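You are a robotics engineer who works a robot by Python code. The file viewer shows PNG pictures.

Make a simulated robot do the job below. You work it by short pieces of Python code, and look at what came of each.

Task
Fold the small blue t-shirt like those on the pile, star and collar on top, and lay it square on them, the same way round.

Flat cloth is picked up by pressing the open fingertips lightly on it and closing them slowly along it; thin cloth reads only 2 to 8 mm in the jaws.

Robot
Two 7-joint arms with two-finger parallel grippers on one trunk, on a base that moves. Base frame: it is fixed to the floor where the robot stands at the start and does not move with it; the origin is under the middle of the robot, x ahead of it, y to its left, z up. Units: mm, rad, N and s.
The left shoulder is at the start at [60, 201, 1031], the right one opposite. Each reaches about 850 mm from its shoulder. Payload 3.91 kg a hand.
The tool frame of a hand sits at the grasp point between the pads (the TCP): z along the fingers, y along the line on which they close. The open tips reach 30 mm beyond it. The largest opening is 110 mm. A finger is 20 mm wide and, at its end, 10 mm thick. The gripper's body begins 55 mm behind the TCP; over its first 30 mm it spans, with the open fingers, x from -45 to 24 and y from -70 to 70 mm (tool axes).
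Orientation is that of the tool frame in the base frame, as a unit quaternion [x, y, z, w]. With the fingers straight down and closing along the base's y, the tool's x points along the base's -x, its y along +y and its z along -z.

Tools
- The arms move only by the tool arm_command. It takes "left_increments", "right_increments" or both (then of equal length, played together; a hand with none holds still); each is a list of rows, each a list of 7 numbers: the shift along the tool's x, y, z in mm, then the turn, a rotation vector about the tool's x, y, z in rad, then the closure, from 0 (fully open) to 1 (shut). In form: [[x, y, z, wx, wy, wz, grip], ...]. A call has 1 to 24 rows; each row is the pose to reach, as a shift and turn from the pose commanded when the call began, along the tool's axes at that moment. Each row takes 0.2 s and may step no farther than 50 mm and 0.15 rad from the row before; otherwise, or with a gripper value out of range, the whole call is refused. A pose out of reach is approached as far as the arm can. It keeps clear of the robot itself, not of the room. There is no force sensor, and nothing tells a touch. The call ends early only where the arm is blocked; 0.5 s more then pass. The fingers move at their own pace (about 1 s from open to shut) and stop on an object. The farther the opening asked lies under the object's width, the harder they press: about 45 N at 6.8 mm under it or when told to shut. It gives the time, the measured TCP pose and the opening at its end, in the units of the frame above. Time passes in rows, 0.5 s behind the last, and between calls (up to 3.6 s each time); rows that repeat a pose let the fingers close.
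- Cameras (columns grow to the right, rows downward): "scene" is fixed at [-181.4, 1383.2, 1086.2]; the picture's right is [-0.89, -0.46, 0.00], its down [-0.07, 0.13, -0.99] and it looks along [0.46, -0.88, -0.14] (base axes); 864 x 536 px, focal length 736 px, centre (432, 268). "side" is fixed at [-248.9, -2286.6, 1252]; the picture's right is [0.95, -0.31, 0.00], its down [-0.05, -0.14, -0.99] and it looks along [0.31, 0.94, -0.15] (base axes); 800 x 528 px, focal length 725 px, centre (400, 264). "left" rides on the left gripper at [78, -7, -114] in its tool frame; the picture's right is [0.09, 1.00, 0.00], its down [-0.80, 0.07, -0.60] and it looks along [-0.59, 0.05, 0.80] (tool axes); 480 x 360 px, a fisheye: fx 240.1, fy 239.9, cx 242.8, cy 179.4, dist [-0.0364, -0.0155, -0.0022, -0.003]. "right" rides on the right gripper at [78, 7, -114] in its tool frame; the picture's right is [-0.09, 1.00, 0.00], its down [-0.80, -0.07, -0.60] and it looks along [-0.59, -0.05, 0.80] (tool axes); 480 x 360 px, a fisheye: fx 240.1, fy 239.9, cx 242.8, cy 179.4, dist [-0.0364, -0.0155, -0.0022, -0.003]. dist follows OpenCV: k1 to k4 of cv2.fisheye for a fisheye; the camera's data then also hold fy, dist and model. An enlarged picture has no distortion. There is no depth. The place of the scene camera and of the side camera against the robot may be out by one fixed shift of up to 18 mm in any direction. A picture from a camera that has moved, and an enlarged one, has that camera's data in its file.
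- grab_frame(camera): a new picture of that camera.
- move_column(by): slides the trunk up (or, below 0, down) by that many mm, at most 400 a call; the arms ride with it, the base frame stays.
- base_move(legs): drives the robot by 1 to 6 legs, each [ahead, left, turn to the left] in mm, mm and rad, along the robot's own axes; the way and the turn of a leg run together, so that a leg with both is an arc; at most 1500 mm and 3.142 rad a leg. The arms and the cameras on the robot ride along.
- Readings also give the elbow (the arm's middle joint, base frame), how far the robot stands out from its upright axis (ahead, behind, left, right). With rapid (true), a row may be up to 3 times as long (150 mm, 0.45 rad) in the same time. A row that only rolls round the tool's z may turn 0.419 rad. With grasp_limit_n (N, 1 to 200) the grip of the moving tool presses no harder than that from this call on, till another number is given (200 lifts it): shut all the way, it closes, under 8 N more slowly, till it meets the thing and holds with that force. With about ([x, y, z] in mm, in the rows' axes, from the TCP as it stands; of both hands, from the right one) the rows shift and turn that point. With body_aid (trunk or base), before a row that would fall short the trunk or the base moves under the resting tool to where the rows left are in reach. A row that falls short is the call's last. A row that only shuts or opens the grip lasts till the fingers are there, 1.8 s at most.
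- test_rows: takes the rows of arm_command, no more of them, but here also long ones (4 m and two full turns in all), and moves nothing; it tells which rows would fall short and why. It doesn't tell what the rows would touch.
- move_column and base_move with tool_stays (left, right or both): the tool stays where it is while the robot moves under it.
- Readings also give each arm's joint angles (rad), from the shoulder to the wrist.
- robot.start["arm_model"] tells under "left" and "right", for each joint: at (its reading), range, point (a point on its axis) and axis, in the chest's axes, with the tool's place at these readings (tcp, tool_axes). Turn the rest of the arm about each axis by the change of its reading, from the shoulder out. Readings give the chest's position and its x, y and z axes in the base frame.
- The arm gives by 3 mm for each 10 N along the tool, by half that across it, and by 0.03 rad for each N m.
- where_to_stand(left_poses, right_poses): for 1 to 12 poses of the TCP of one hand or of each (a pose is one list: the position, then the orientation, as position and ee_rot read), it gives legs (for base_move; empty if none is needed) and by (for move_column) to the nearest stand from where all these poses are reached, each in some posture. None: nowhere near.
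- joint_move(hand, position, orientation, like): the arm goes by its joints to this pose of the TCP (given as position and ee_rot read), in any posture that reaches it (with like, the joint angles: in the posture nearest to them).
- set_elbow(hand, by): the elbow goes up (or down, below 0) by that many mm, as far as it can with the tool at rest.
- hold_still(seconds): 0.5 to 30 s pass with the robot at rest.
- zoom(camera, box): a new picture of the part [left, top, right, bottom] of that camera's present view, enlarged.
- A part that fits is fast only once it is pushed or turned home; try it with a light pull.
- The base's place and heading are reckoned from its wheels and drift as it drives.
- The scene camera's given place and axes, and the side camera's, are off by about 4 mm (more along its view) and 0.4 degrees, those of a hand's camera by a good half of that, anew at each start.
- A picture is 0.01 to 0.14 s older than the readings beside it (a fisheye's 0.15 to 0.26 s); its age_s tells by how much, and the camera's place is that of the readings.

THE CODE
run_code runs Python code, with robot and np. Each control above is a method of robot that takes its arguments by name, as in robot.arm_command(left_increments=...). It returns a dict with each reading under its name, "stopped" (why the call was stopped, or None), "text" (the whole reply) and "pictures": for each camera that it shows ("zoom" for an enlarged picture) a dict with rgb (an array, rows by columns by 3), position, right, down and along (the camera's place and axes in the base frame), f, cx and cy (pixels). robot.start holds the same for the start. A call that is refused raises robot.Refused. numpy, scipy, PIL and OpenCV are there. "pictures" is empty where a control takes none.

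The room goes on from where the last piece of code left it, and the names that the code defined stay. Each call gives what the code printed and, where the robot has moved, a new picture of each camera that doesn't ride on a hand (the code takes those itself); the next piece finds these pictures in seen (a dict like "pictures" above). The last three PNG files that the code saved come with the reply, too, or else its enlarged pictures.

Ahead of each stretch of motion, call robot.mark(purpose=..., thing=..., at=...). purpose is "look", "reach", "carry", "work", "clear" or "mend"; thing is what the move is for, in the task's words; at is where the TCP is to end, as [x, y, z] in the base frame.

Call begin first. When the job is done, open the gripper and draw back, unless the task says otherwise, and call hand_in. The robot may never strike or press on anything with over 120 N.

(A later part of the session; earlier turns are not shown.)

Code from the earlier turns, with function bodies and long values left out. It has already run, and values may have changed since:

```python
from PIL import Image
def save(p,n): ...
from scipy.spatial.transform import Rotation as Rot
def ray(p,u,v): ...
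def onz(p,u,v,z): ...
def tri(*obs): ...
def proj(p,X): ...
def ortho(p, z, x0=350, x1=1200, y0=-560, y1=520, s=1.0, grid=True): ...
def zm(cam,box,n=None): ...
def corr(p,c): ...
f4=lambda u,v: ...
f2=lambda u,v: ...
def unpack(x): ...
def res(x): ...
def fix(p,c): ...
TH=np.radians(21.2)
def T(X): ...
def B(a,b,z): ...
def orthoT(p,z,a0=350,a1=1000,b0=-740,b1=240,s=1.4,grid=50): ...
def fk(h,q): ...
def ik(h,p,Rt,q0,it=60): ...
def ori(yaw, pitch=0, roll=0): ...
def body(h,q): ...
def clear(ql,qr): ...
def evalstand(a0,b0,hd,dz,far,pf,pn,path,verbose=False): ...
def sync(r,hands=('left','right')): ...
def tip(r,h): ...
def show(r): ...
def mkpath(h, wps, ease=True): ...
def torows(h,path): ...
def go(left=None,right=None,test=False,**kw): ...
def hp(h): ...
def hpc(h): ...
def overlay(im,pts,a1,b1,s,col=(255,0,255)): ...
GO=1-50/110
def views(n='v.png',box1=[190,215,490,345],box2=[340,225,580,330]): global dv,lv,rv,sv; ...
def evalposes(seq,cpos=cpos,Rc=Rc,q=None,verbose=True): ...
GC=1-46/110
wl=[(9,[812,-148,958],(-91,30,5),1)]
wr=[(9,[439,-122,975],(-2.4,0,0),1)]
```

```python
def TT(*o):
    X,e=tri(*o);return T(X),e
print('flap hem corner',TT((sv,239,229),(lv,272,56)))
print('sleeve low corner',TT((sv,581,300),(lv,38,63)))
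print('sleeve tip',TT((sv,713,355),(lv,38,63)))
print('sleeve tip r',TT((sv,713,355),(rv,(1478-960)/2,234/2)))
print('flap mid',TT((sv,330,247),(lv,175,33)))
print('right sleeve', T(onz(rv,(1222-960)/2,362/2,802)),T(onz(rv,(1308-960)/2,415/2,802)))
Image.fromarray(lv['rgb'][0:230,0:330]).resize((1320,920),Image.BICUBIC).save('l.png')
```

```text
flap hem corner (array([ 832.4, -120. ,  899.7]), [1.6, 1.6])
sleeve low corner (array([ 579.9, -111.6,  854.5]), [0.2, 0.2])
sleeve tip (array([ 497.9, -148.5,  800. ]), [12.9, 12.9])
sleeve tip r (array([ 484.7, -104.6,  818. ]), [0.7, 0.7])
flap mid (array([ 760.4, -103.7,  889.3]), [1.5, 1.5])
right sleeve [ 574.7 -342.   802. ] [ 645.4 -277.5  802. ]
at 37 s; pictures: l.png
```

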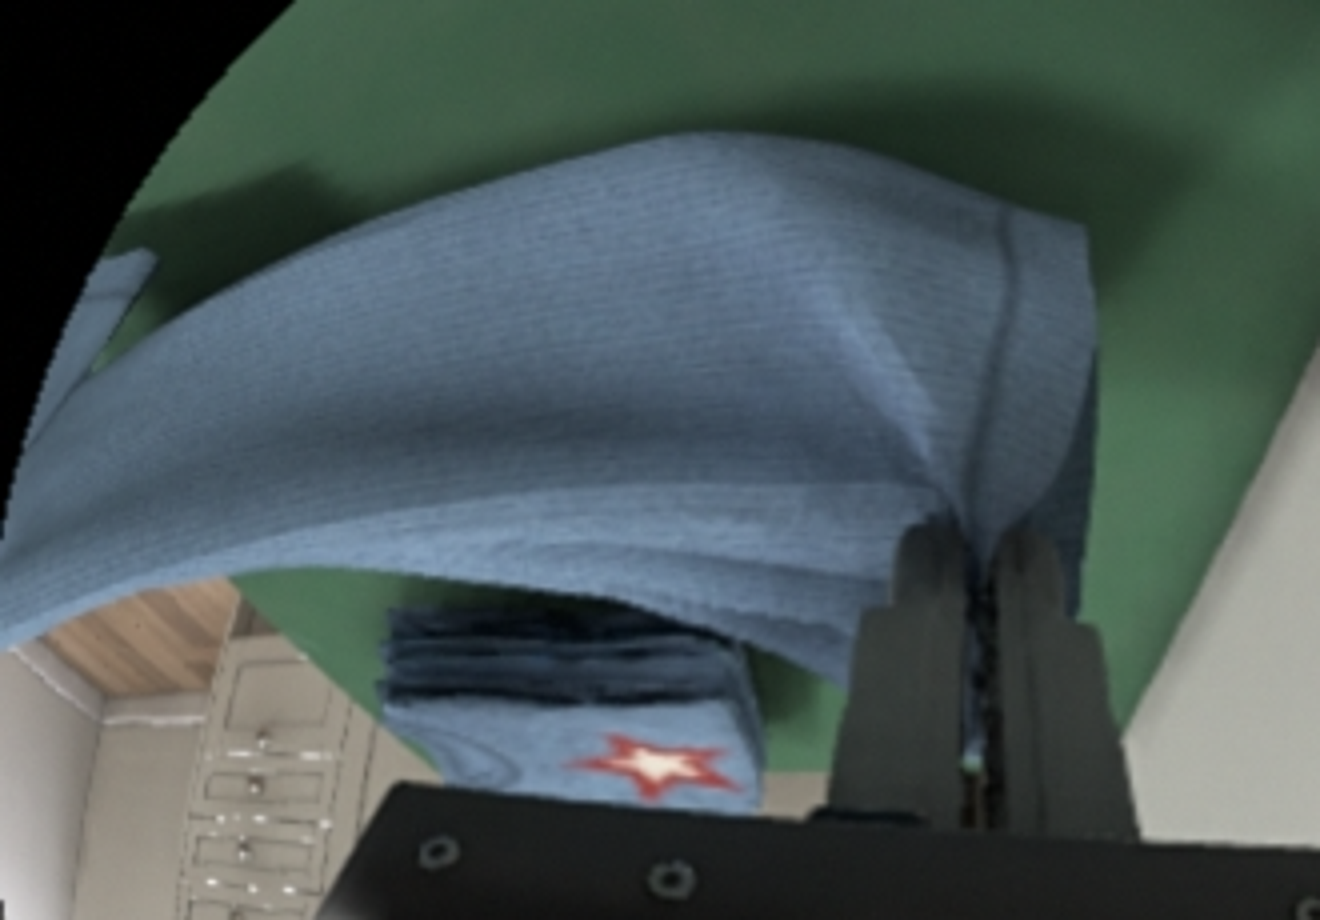

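```python
wl=[(3,[812,-136,938],(-91,31,4),1),(11,[816,-62,876],(-90,35,2),1),(18,[820,30,822],(-90,35,0),1),(22,[821,58,812],(-90,35,0),1)]
wr=[(3,[441,-108,955],(-2,0,0),1),(11,[445,-38,882],(-1,0,0),1),(18,[449,40,818],(0,0,0),1),(22,[450,62,806],(0,0,0),1)]
evalposes([((a[1],a[2]),(b[1],b[2])) for a,b in zip(wl,wr)])
go(left=wl,right=wr,test=True)
robot.mark(purpose='work',thing='small blue t-shirt',at=B(821,75,837).round().tolist())
```

```text
([812, -136, 938], (-91, 31, 4)) ([441, -108, 955], (-2, 0, 0)) clear 143 err [0, 0] d [603, 394] [0.17, 1.06, 0.55, 0.77, -0.38, 1.14, -1.1]
([816, -62, 876], (-90, 35, 2)) ([445, -38, 882], (-1, 0, 0)) clear 129 err [0, 0] d [581, 397] [0.41, 1.06, 0.6, 0.93, -0.32, 1.03, -1.26]
([820, 30, 822], (-90, 35, 0)) ([449, 40, 818], (0, 0, 0)) clear 75 err [0, 0] d [582, 430] [0.59, 1.11, 0.62, 0.93, -0.3, 1.07, -1.43]
([821, 58, 812], (-90, 35, 0)) ([450, 62, 806], (0, 0, 0)) clear 63 err [0, 0] d [583, 443] [0.64, 1.11, 0.63, 0.92, -0.3, 1.09, -1.48]
every row is in reach
at 37 s; pictures: scene, side
```

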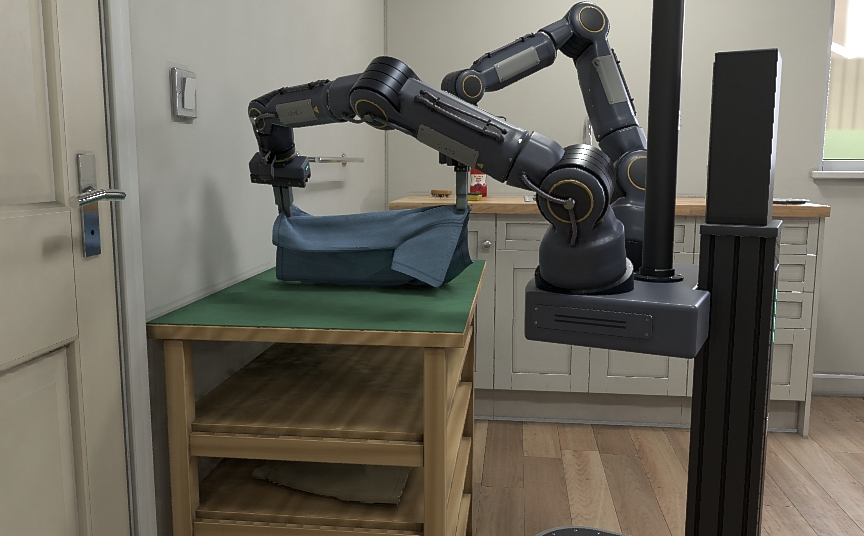

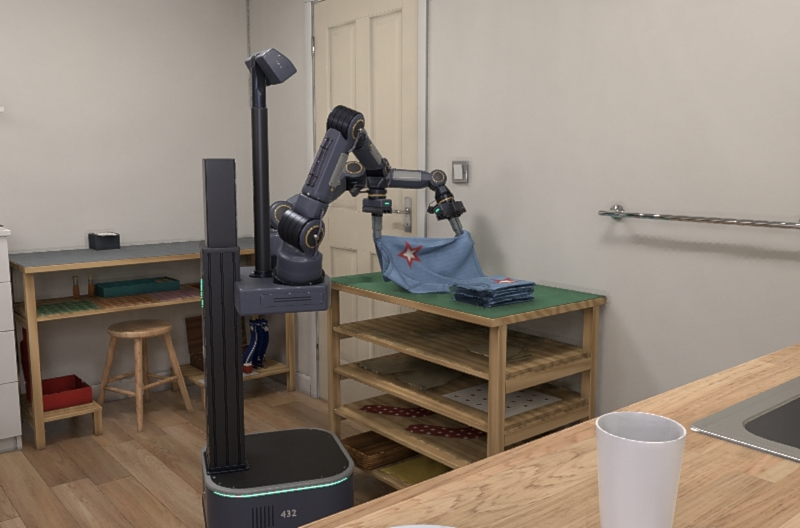

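```python
r=go(left=[(3,[812,-136,938],(-91,31,4),1),(10,[816,-62,876],(-90,35,2),1),(14,[818,-15,846],(-90,35,1),1)],
     right=[(3,[441,-108,955],(-2,0,0),1),(10,[445,-38,882],(-1,0,0),1),(14,[447,0,848],(0,0,0),1)])
views(box1=[190,200,490,345],box2=[340,215,580,330])
```

```text
t 39.9 stopped None chest [100.1, 49.9, 1031.2]
left tipT [816.1 -15.  846.4] err [-1.8  0.1  0.3] rot err mrad [-3.4  1.6 -1.4] w 3.3 q [0.506, 1.072, 0.606, 0.963, -0.3, 1.031, -1.347] elbowT [ 547.1  263.3 1132.4]
right tipT [446.    2.6 850. ] err [-1.   2.7  2. ] rot err mrad [-1.6 -2.3 -1.9] w 4.7 q [-0.745, 0.88, 0.194, 1.785, -0.51, 0.834, 0.932] elbowT [ 303.9 -181.  1291.2]
at 40 s; pictures: scene, side, hands.png, v.png
```

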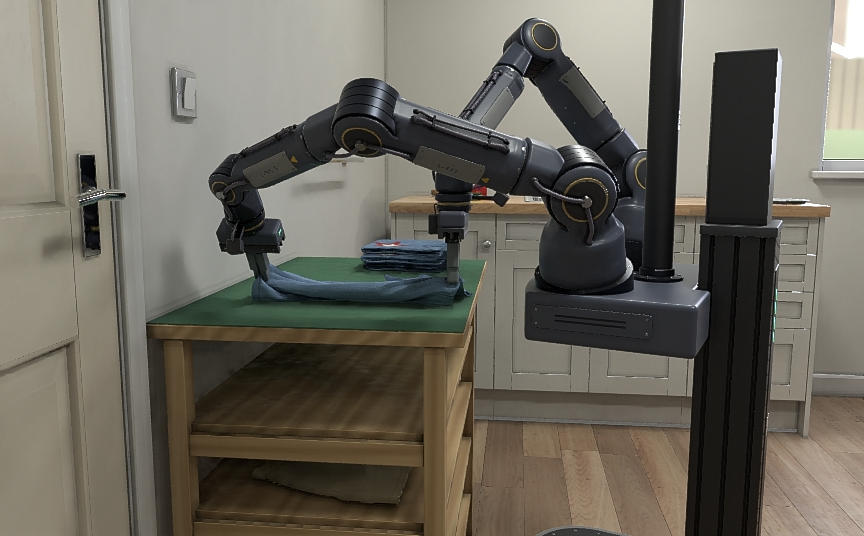

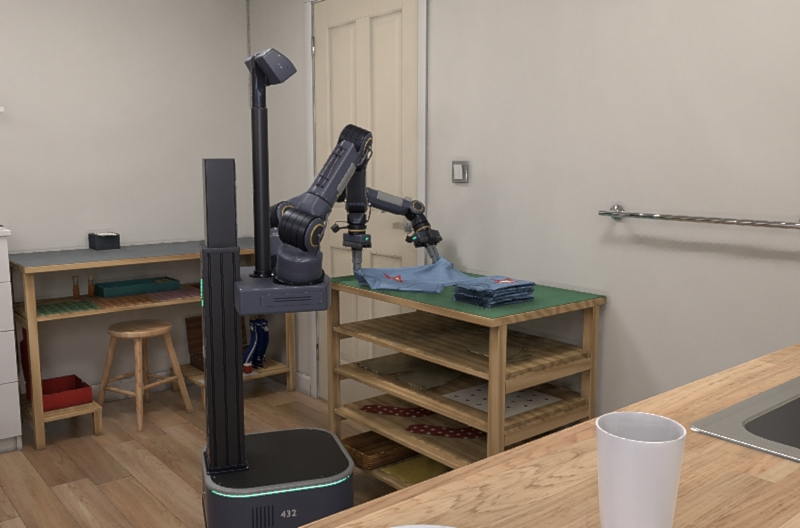

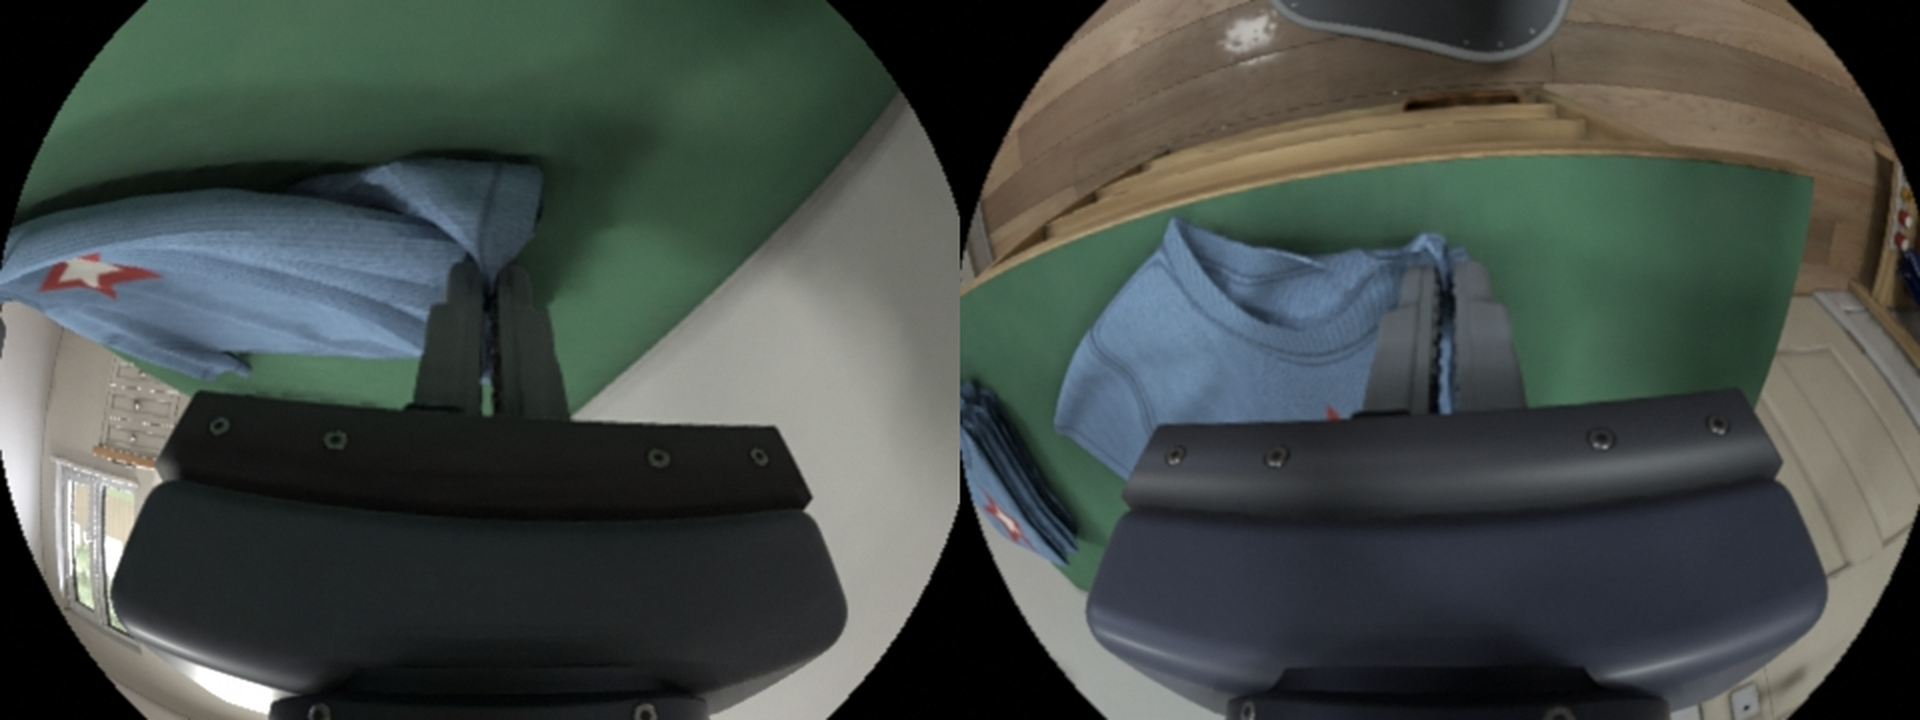

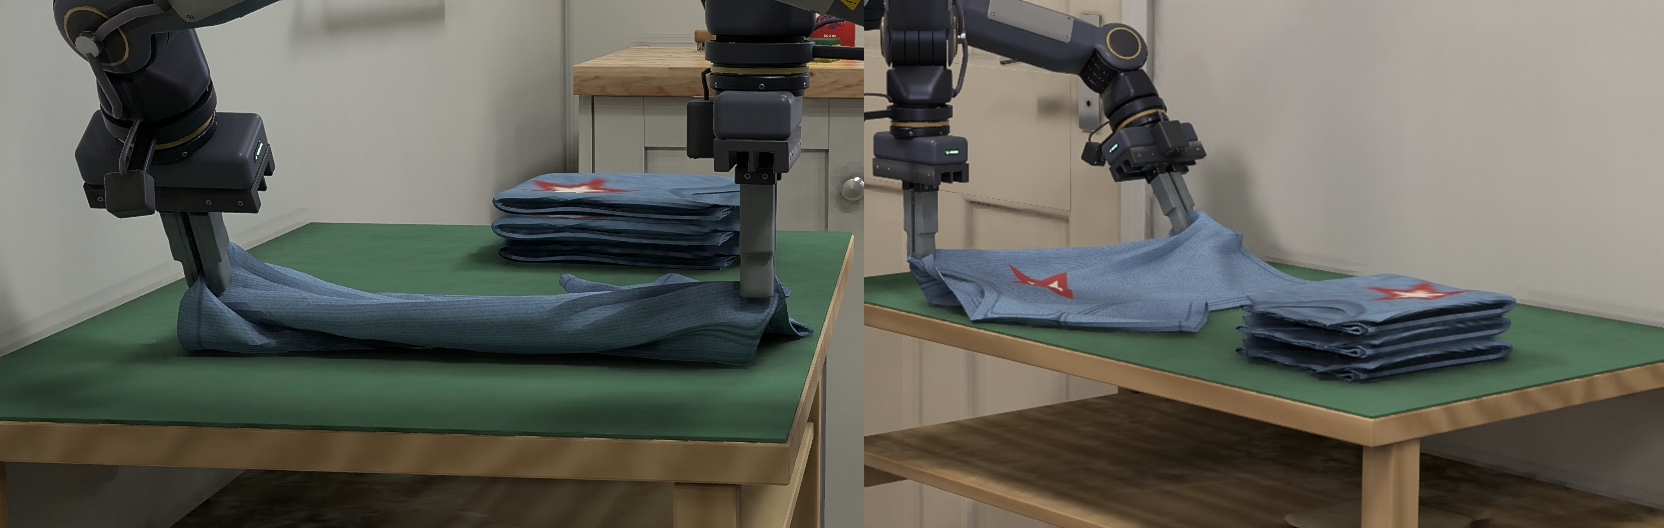

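```python
r=go(left=[(5,[820,36,824],(-90,35,0),1),(9,[821,64,812],(-90,35,0),1)],
     right=[(5,[449,44,821],(0,0,0),1),(9,[450,66,805],(0,0,-4),1)])
views(box1=[190,200,490,345],box2=[340,215,580,330])
```

```text
t 42.5 stopped None chest [99.9, 49.7, 1031.3]
left tipT [818.1  62.4 813.6] err [-2.9 -1.5  1.5] rot err mrad [-3.8 -3.1 -3.8] w 3.3 q [0.654, 1.096, 0.616, 0.937, -0.283, 1.084, -1.501] elbowT [ 540.7  300.1 1113.4]
right tipT [450.   67.5 807.5] err [0.2 1.6 2.5] rot err mrad [-6.1  3.6 -6. ] w 3.5 q [-0.902, 1.1, 0.161, 1.592, -0.51, 0.881, 1.044] elbowT [ 324.4 -104.5 1254.7]
at 43 s; pictures: scene, side, hands.png, v.png
```

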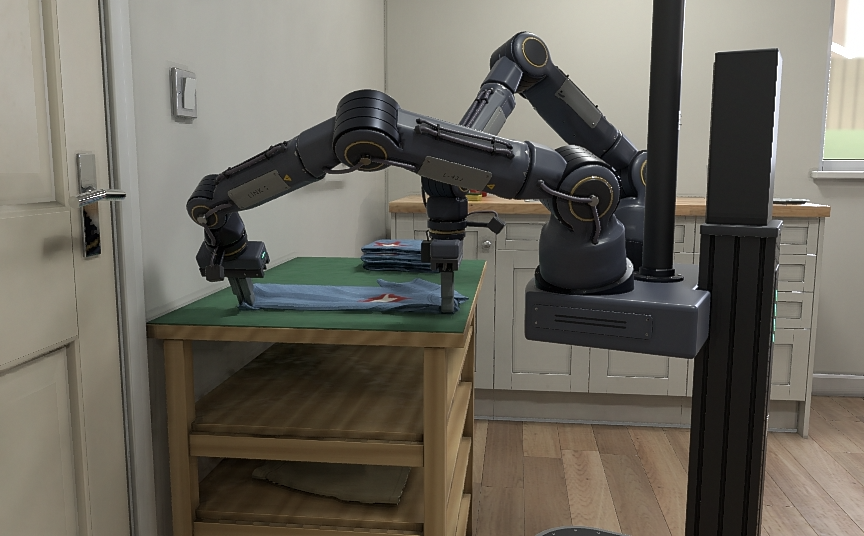

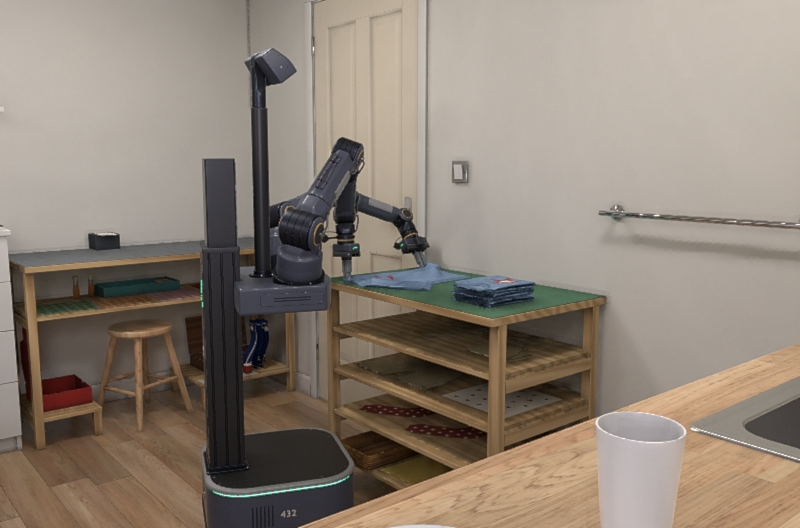

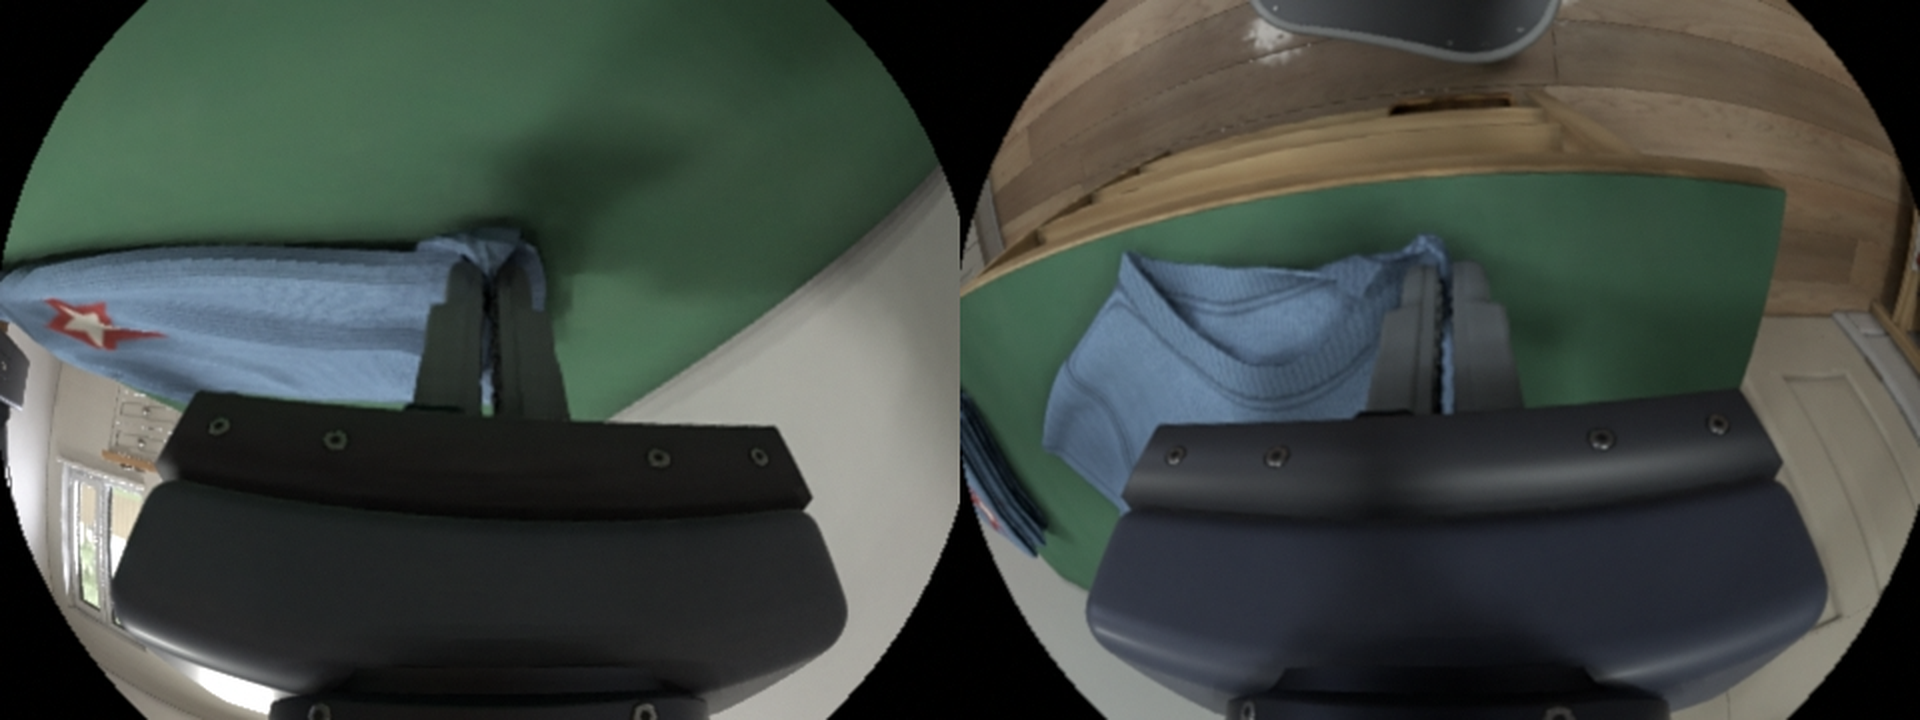

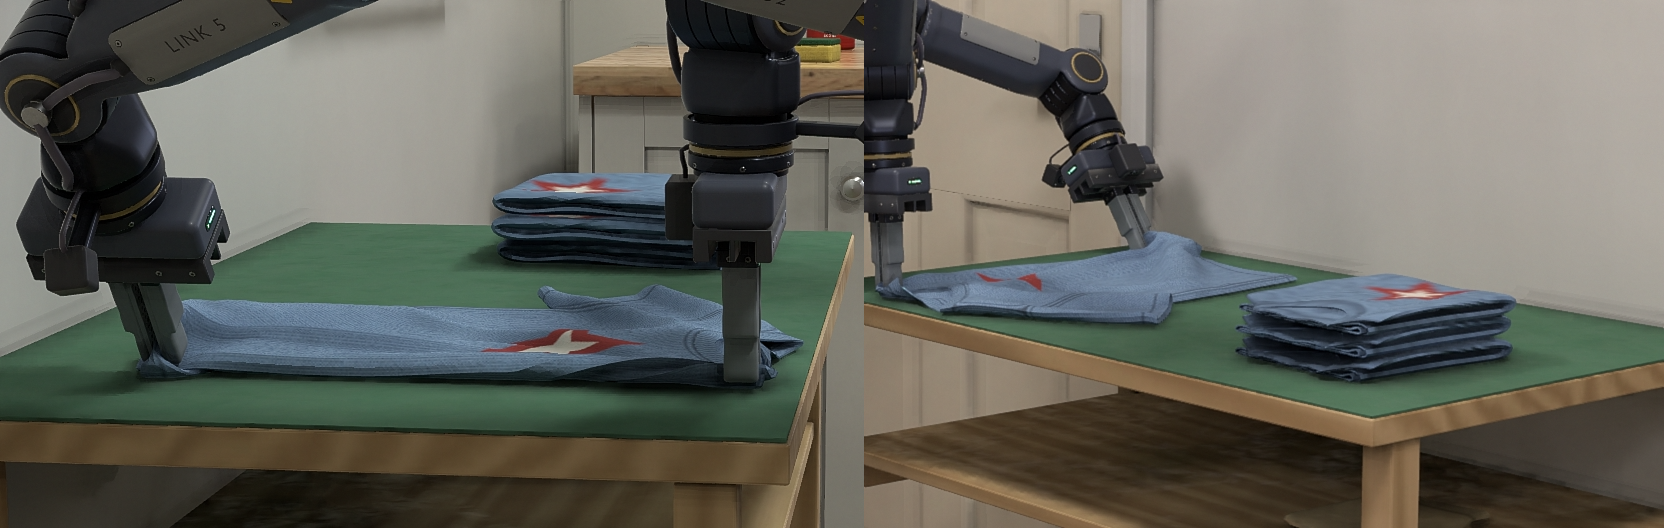

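```python
robot.mark(purpose='clear',thing='small blue t-shirt',at=B(815,110,925).round().tolist())
G44=1-44/110
r=go(left=[(5,[838,64,815],(-90,35,0),G44),(8,[839,80,842],(-90,33,0),G44),(14,[800,100,905],(-75,22,0),G44)],
     right=[(5,[450,84,809],(0,0,-4),G44),(8,[450,92,835],(0,0,-2),G44),(14,[490,10,905],(0,0,0),G44)])
views(box1=[190,215,490,345],box2=[340,225,580,330])
orthoT(lv,806,380,950,-330,190,2,50).save('o1.png')
```

```text
t 46.6 stopped None chest [100.0, 50.0, 1031.1]
left tipT [798.7  99.2 905.3] err [-1.3 -0.8  0.3] rot err mrad [-2.  -1.  -0.2] w 43.9 q [0.571, 0.768, 0.497, 1.161, -0.363, 1.066, -1.073] elbowT [ 498.1  292.3 1215.6]
right tipT [489.6  13.1 906.1] err [-0.3  3.1  1.1] rot err mrad [-0.4  2.  -3.9] w 43.7 q [-0.726, 0.871, 0.239, 1.562, -0.459, 1.061, 0.834] elbowT [ 303.9 -189.2 1292.9]
at 47 s; pictures: scene, side, hands.png, v.png, o1.png
```

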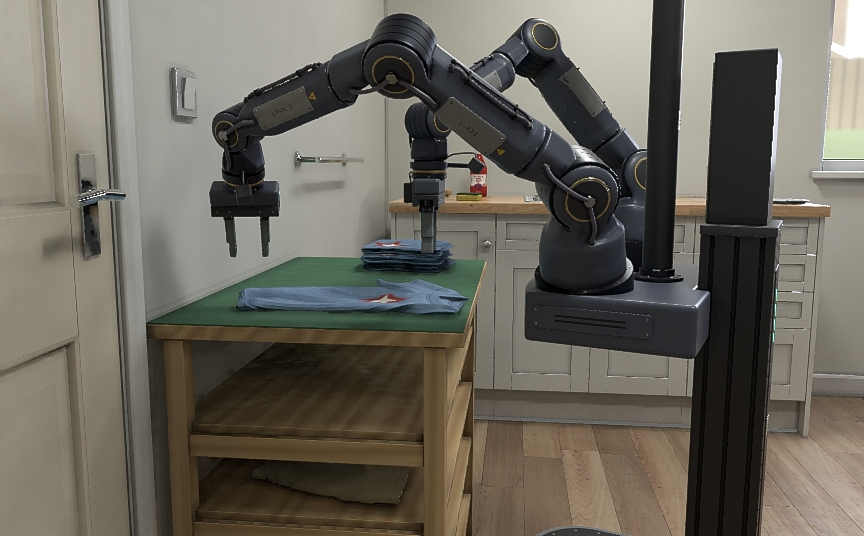

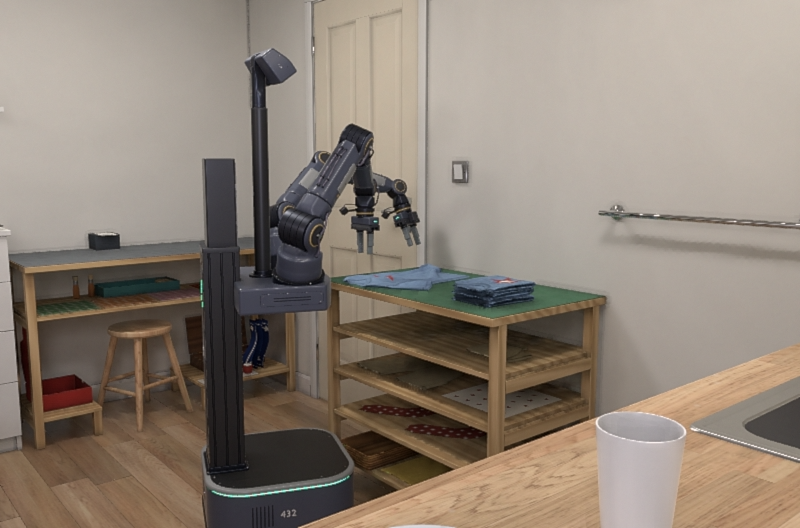

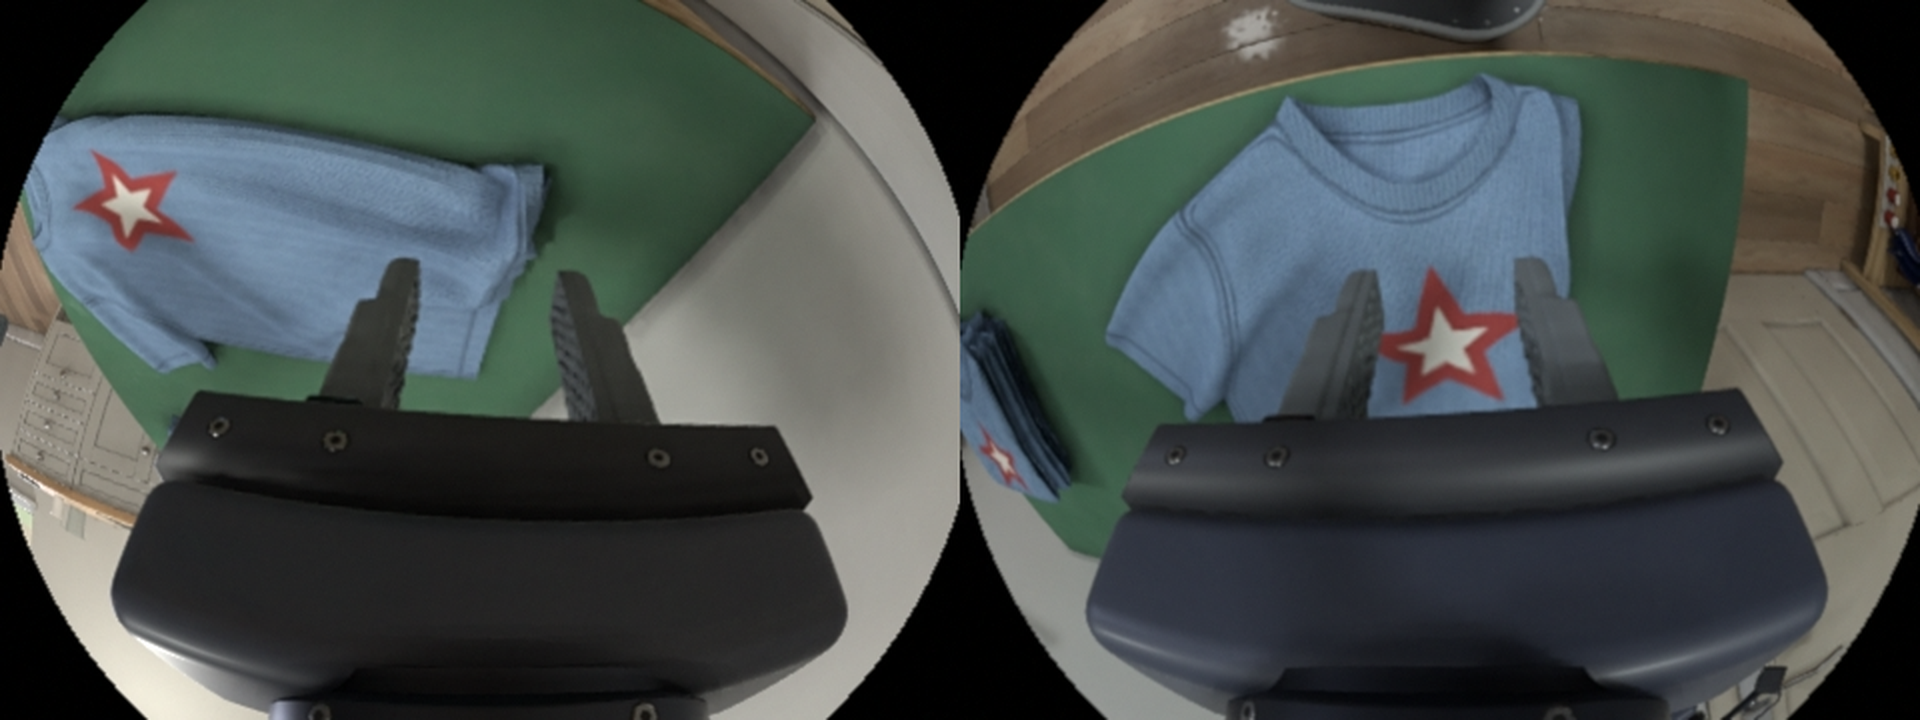

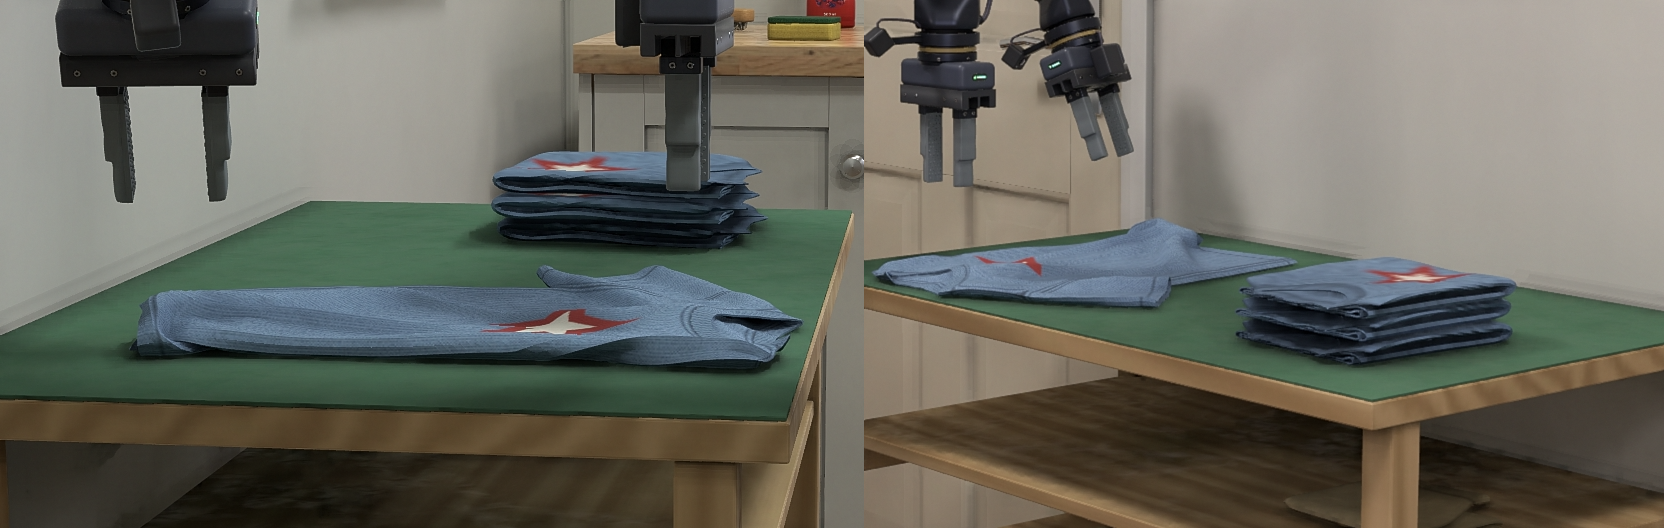

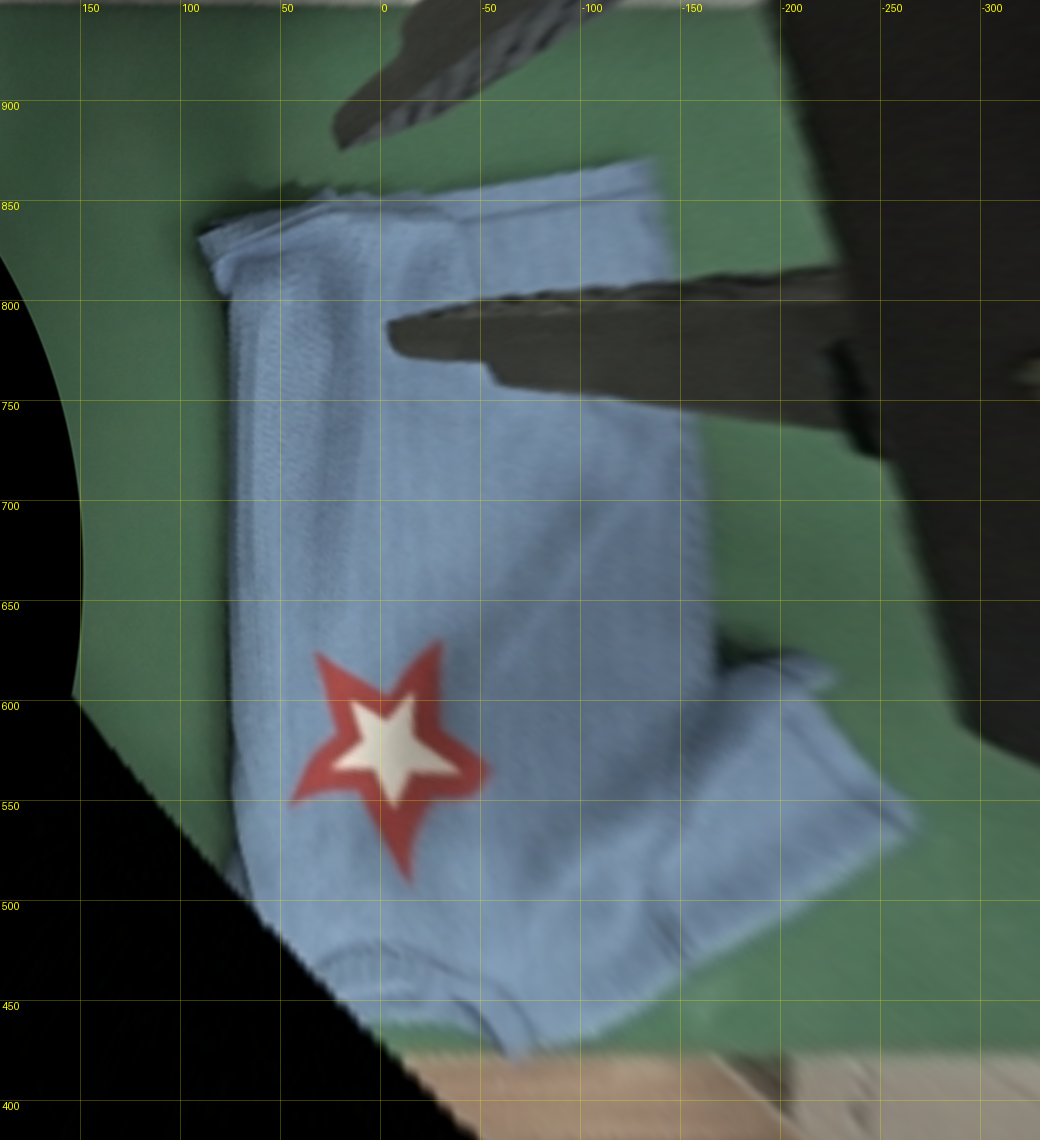

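```python
orthoT(rv,806,380,700,-330,150,2.6,25).save('o2.png')
e1=zm('scene',[225,265,325,325],'e1.png');e2=zm('side',[385,250,475,300],'e2.png')
print('star apex',TT((lv,92/2,150/2),(rv,(1525-960)/2,315/2)))
print('star apex',TT((lv,74/2,208/2),(rv,(1432-960)/2,265/2)))
print('star LL',TT((lv,177/2,171/2),(rv,(1497-960)/2,400/2)))
print('star LR',TT((lv,194/2,241/2),(rv,(1404-960)/2,403/2)))
print('sleeve tip',TT((lv,165/2,373/2),(rv,(1106-960)/2,342/2)))
print('hem R',TT((lv,478/2,378/2),(dv,1297-864,261)))
```

```text
star apex (array([558.8,  52.3, 814.9]), [0.1, 0.1])
star apex (array([523.7,   0.3, 816.6]), [2.4, 2.4])
star LL (array([627.3,  34.9, 809.1]), [0.4, 0.4])
star LR (array([630.1, -30. , 804.9]), [1.6, 1.6])
sleeve tip (array([ 552.2, -252.2,  811.3]), [1.5, 1.5])
hem R (array([ 872.9, -134.1,  803.5]), [2.1, 2.1])
at 47 s; pictures: o2.png, e1.png, e2.png
```

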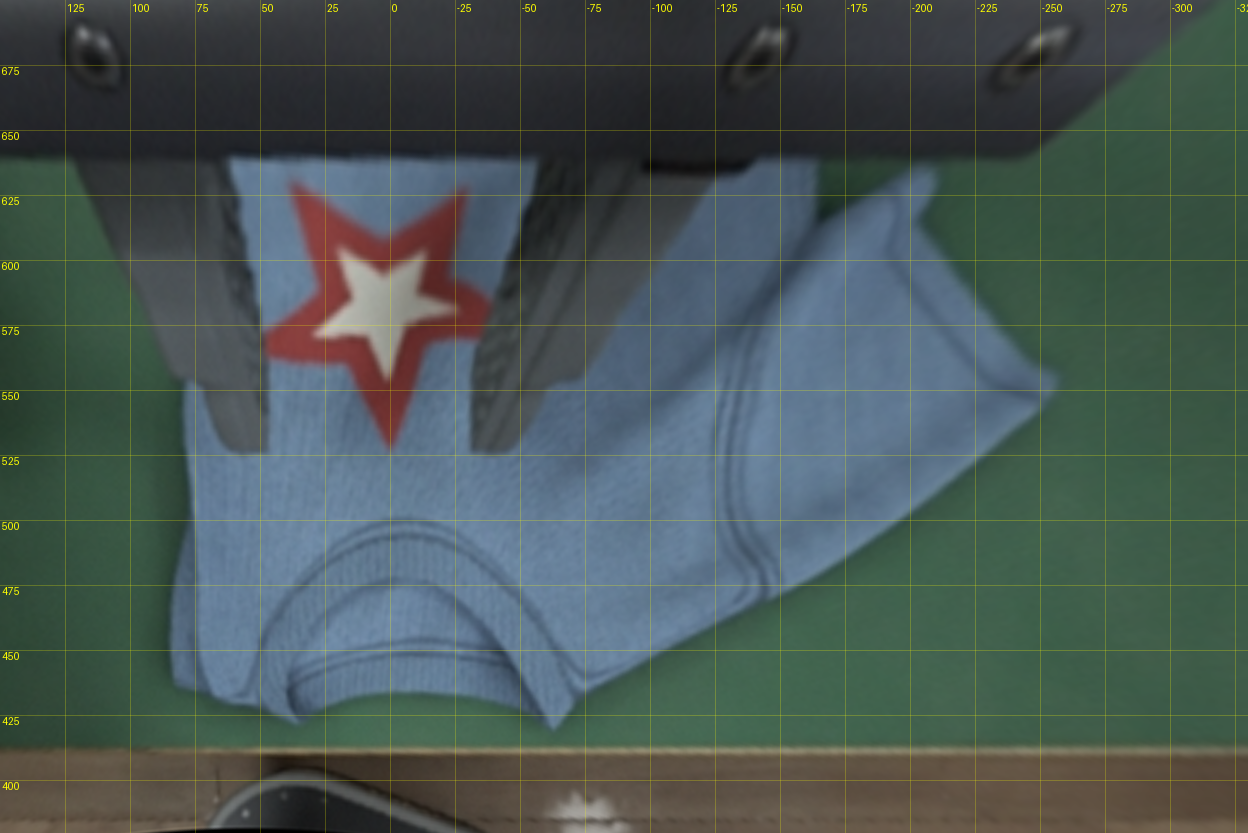

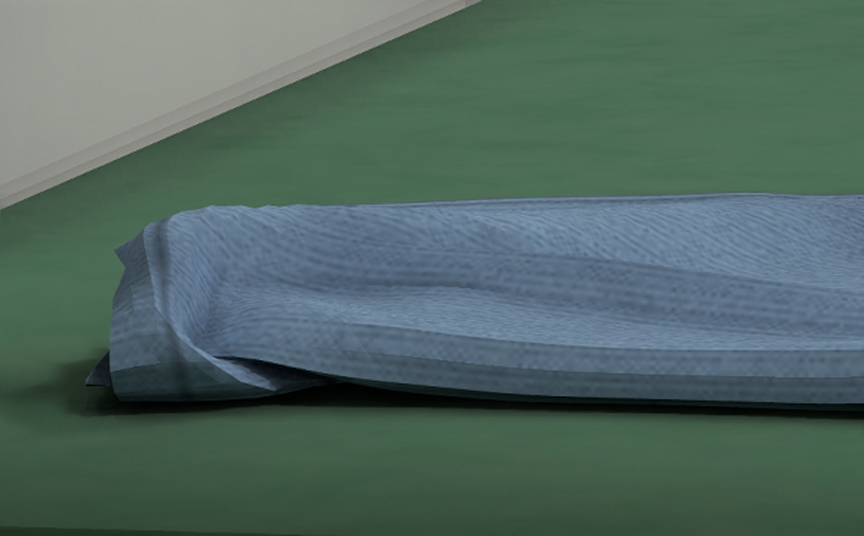

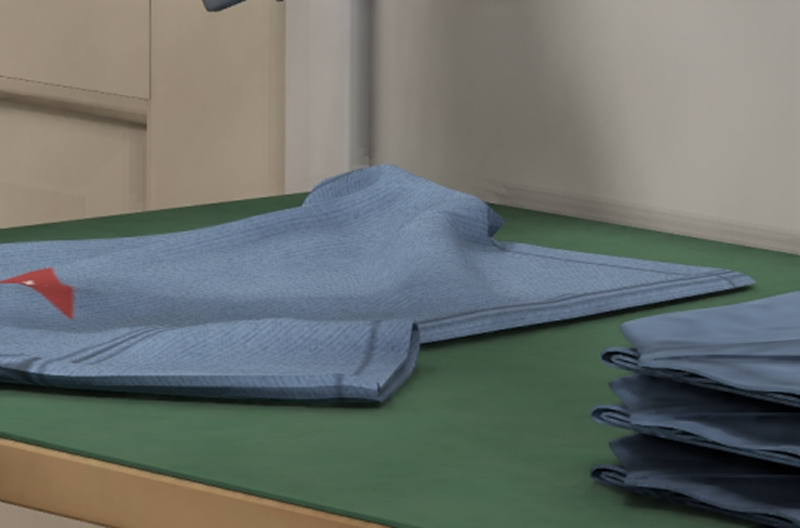

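```python
print([T(onz(rv,255,20,z)) for z in(250,300,350)])
def standof(a0,b0,hd): return B(a0,b0,1030.5),Rot.from_euler('z',TH+np.radians(hd)).as_matrix()
c_,R_=np.array(r['chest position']),np.array(r['chest axes']).T
q={h:np.array(r[h+'_joint angles']) for h in('left','right')}
def evalposes(seq,q,verbose=True):
    q=dict(q)
    for (cpos,Rc),L_,R_ in seq:
        es=[];ds=[]
        for h,(tp,o) in(('left',L_),('right',R_)):
            R=ori(*o);p=B(*tp)-R[:,2]*30
            q[h],e=ik(h,Rc.T@(p-cpos),Rc.T@R,q[h]);es.append(round(e));pts=fk(h,q[h])[2];ds.append(round(np.linalg.norm(pts[5]-pts[1])))
        print(L_,R_,'clear',round(clear(q['left'],q['right'])),'err',es,'d',ds,np.round(q['left'],1).tolist(),np.round(q['right'],1).tolist())
    return q
S0=(c_,R_);S1=standof(111,-38,0);S2=standof(112,-86,21.2)
seq=[(S0,([720,110,905],(-55,16,0)),([520,-60,905],(20,0,0))),(S0,([630,90,905],(-35,10,0)),([570,-110,905],(45,0,0))),(S0,([500,20,900],(0,0,0)),([640,-130,900],(80,0,0))),
(S1,([500,20,900],(0,0,0)),([640,-130,900],(80,0,0))),(S2,([500,20,900],(0,0,0)),([640,-130,900],(80,0,0))),
(S2,([488,-40,870],(3,0,0)),([740,-95,880],(90,0,0))),(S2,([476,-99,830],(5,0,0)),([833,-63,850],(98,0,0))),
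(S2,([476,-99,802],(5,0,0)),([837,-63,799],(98,0,3.3))),(S2,([476,-87,802],(5,0,0)),([817,-66,799],(98,0,6.5))),
(S2,([476,-18,915],(0,0,0)),([817,-10,890],(92,20,0))),(S2,([478,68,962],(0,0,0)),([817,45,925],(90,32,0))),(S2,([476,5,872],(0,0,0)),([817,15,872],(90,35,0))),(S2,([476,-80,806],(0,0,5)),([817,-82,812],(90,35,0)))]
evalposes(seq,q);
```

```text
[array([382.2,  58.1, 250. ]), array([384.1,  55.8, 300. ]), array([386.1,  53.4, 350. ])]
([720, 110, 905], (-55, 16, 0)) ([520, -60, 905], (20, 0, 0)) clear 111 err [0, 0] d [456, 462] [0.5, 0.5, 0.4, 1.6, -0.4, 0.8, -0.6] [-0.5, 0.8, 0.3, 1.6, -0.5, 1.1, 0.4]
([630, 90, 905], (-35, 10, 0)) ([570, -110, 905], (45, 0, 0)) clear 56 err [0, 0] d [379, 498] [0.3, 0.4, 0.2, 1.9, -0.5, 0.8, 0.0] [-0.4, 0.9, 0.4, 1.4, -0.6, 1.2, -0.2]
([500, 20, 900], (0, 0, 0)) ([640, -130, 900], (80, 0, 0)) clear 40 err [0, 0] d [322, 561] [-0.1, 0.3, 0.2, 2.1, -0.5, 0.9, 1.0] [-0.3, 1.1, 0.5, 1.1, -0.7, 1.3, -0.9]
([500, 20, 900], (0, 0, 0)) ([640, -130, 900], (80, 0, 0)) clear 40 err [0, 0] d [375, 495] [-0.3, 0.6, 0.3, 1.9, -0.6, 1.0, 0.9] [-0.0, 0.8, 0.4, 1.4, -0.7, 1.2, -0.7]
([500, 20, 900], (0, 0, 0)) ([640, -130, 900], (80, 0, 0)) clear 40 err [0, 0] d [432, 432] [-0.4, 0.8, 0.4, 1.7, -0.6, 1.1, 0.7] [0.2, 0.5, 0.4, 1.7, -0.6, 1.1, -0.6]
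([488, -40, 870], (3, 0, 0)) ([740, -95, 880], (90, 0, 0)) clear 111 err [0, 0] d [433, 532] [-0.5, 0.9, 0.4, 1.7, -0.6, 1.0, 0.9] [0.2, 0.8, 0.4, 1.2, -0.7, 1.2, -0.9]
([476, -99, 830], (5, 0, 0)) ([833, -63, 850], (98, 0, 0)) clear 25 err [0, 0] d [443, 626] [-0.6, 1.0, 0.3, 1.6, -0.7, 0.9, 1.1] [0.1, 1.2, 0.4, 0.6, -0.7, 1.4, -1.2]
([476, -99, 802], (5, 0, 0)) ([837, -63, 799], (98, 0, 3.3)) clear 7 err [0, 0] d [442, 641] [-0.7, 1.1, 0.3, 1.6, -0.7, 0.8, 1.1] [0.1, 1.4, 0.4, 0.3, -0.7, 1.5, -1.3]
([476, -87, 802], (5, 0, 0)) ([817, -66, 799], (98, 0, 6.5)) clear 29 err [0, 0] d [436, 634] [-0.6, 1.1, 0.3, 1.7, -0.7, 0.8, 1.1] [0.1, 1.3, 0.4, 0.5, -0.7, 1.5, -1.3]
([476, -18, 915], (0, 0, 0)) ([817, -10, 890], (92, 20, 0)) clear 112 err [0, 0] d [424, 608] [-0.5, 0.8, 0.4, 1.7, -0.6, 1.1, 0.8] [0.2, 1.1, 0.5, 0.7, -0.5, 1.3, -1.1]
([478, 68, 962], (0, 0, 0)) ([817, 45, 925], (90, 32, 0)) clear 143 err [0, 0] d [422, 611] [-0.3, 0.6, 0.4, 1.7, -0.5, 1.2, 0.6] [0.2, 1.1, 0.6, 0.7, -0.4, 1.2, -1.1]
([476, 5, 872], (0, 0, 0)) ([817, 15, 872], (90, 35, 0)) clear 143 err [0, 0] d [407, 594] [-0.4, 0.8, 0.4, 1.8, -0.7, 1.0, 0.8] [0.4, 1.1, 0.7, 0.8, -0.4, 1.1, -1.2]
([476, -80, 806], (0, 0, 5)) ([817, -82, 812], (90, 35, 0)) clear 110 err [0, 0] d [443, 580] [-0.6, 1.1, 0.3, 1.6, -0.7, 0.9, 1.1] [0.6, 1.2, 0.7, 0.9, -0.4, 1.0, -1.4]
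at 47 s; pictures: none, as the robot has not moved
```

```python
pts=np.array([onz(rv,(u-960)/2,v/2,300) for u,v in[(1292,2),(1330,12),(1380,25),(1430,37),(1470,41),(1500,36),(1525,22),(1540,3)]])[:,:2]-c_[:2]
print(pts,[round((pts@[np.cos(np.radians(x)),np.sin(np.radians(x))]).max()) for x in(0,10,21,26,35,45)])
S2=standof(113,-118,26)
evalposes([(S2,([476,-99,802],(5,0,0)),([837,-63,799],(98,0,3.3))),(S2,([476,-99,802],(5,8,0)),([837,-63,799],(98,0,3.3))),(S2,([478,68,962],(0,0,0)),([817,45,925],(90,32,0))),(S2,([476,-80,806],(0,0,10)),([817,-82,812],(90,35,0)))],evalposes(seq[:5],q))
wl=[(7,[690,115,905],(-45,13,0),GO),(15,[505,40,900],(0,0,0),GO)];wr=[(7,[540,-85,905],(36,0,0),GC),(15,[640,-135,900],(80,0,0),GC)]
go(left=wl,right=wr,test=True)
robot.mark(purpose='reach',thing='small blue t-shirt',at=B(640,-135,930).round().tolist())
r=go(left=wl,right=wr)
```

```text
[[ 226.6 -143.3]
 [ 237.8  -77. ]
 [ 247.     4.9]
 [ 249.7   82.8]
 [ 239.6  141.4]
 [ 217.3  181.2]
 [ 181.1  209.6]
 [ 140.3  221.2]] [250, 260, 274, 277, 282, 282]
([720, 110, 905], (-55, 16, 0)) ([520, -60, 905], (20, 0, 0)) clear 111 err [0, 0] d [456, 462] [0.5, 0.5, 0.4, 1.6, -0.4, 0.8, -0.6] [-0.5, 0.8, 0.3, 1.6, -0.5, 1.1, 0.4]
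([630, 90, 905], (-35, 10, 0)) ([570, -110, 905], (45, 0, 0)) clear 56 err [0, 0] d [379, 498] [0.3, 0.4, 0.2, 1.9, -0.5, 0.8, 0.0] [-0.4, 0.9, 0.4, 1.4, -0.6, 1.2, -0.2]
([500, 20, 900], (0, 0, 0)) ([640, -130, 900], (80, 0, 0)) clear 40 err [0, 0] d [322, 561] [-0.1, 0.3, 0.2, 2.1, -0.5, 0.9, 1.0] [-0.3, 1.1, 0.5, 1.1, -0.7, 1.3, -0.9]
([500, 20, 900], (0, 0, 0)) ([640, -130, 900], (80, 0, 0)) clear 40 err [0, 0] d [375, 495] [-0.3, 0.6, 0.3, 1.9, -0.6, 1.0, 0.9] [-0.0, 0.8, 0.4, 1.4, -0.7, 1.2, -0.7]
([500, 20, 900], (0, 0, 0)) ([640, -130, 900], (80, 0, 0)) clear 40 err [0, 0] d [432, 432] [-0.4, 0.8, 0.4, 1.7, -0.6, 1.1, 0.7] [0.2, 0.5, 0.4, 1.7, -0.6, 1.1, -0.6]
([476, -99, 802], (5, 0, 0)) ([837, -63, 799], (98, 0, 3.3)) clear 30 err [0, 0] d [441, 633] [-0.6, 1.1, 0.3, 1.7, -0.7, 0.9, 1.0] [0.2, 1.3, 0.4, 0.5, -0.7, 1.4, -1.2]
([476, -99, 802], (5, 8, 0)) ([837, -63, 799], (98, 0, 3.3)) clear 34 err [0, 0] d [413, 633] [-0.7, 1.0, 0.2, 1.8, -0.8, 0.7, 1.2] [0.2, 1.3, 0.4, 0.5, -0.7, 1.4, -1.2]
([478, 68, 962], (0, 0, 0)) ([817, 45, 925], (90, 32, 0)) clear 143 err [0, 0] d [434, 603] [-0.3, 0.6, 0.4, 1.7, -0.6, 1.2, 0.5] [0.3, 1.1, 0.6, 0.8, -0.4, 1.2, -1.1]
([476, -80, 806], (0, 0, 10)) ([817, -82, 812], (90, 35, 0)) clear 107 err [0, 0] d [450, 566] [-0.7, 1.1, 0.3, 1.6, -0.8, 1.0, 1.0] [0.6, 1.1, 0.7, 1.0, -0.4, 1.0, -1.3]
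every row is in reach
t 50.6 stopped None chest [100.0, 49.3, 1030.7]
left tipT [502.   38.  901.4] err [-2.9 -1.9  1.4] rot err mrad [-3.9 -0.7 -1.9] w 50.6 q [-0.096, 0.298, 0.148, 2.131, -0.51, 0.869, 0.97] elbowT [ 365.   235.1 1339.2]
right tipT [ 640.5 -135.2  900.5] err [ 0.7 -0.2  0.5] rot err mrad [-1.8  4.1 -1.3] w 45.5 q [-0.304, 1.087, 0.457, 1.061, -0.716, 1.339, -0.918] elbowT [ 370.3 -275.5 1210.6]
at 51 s; pictures: scene, side
```

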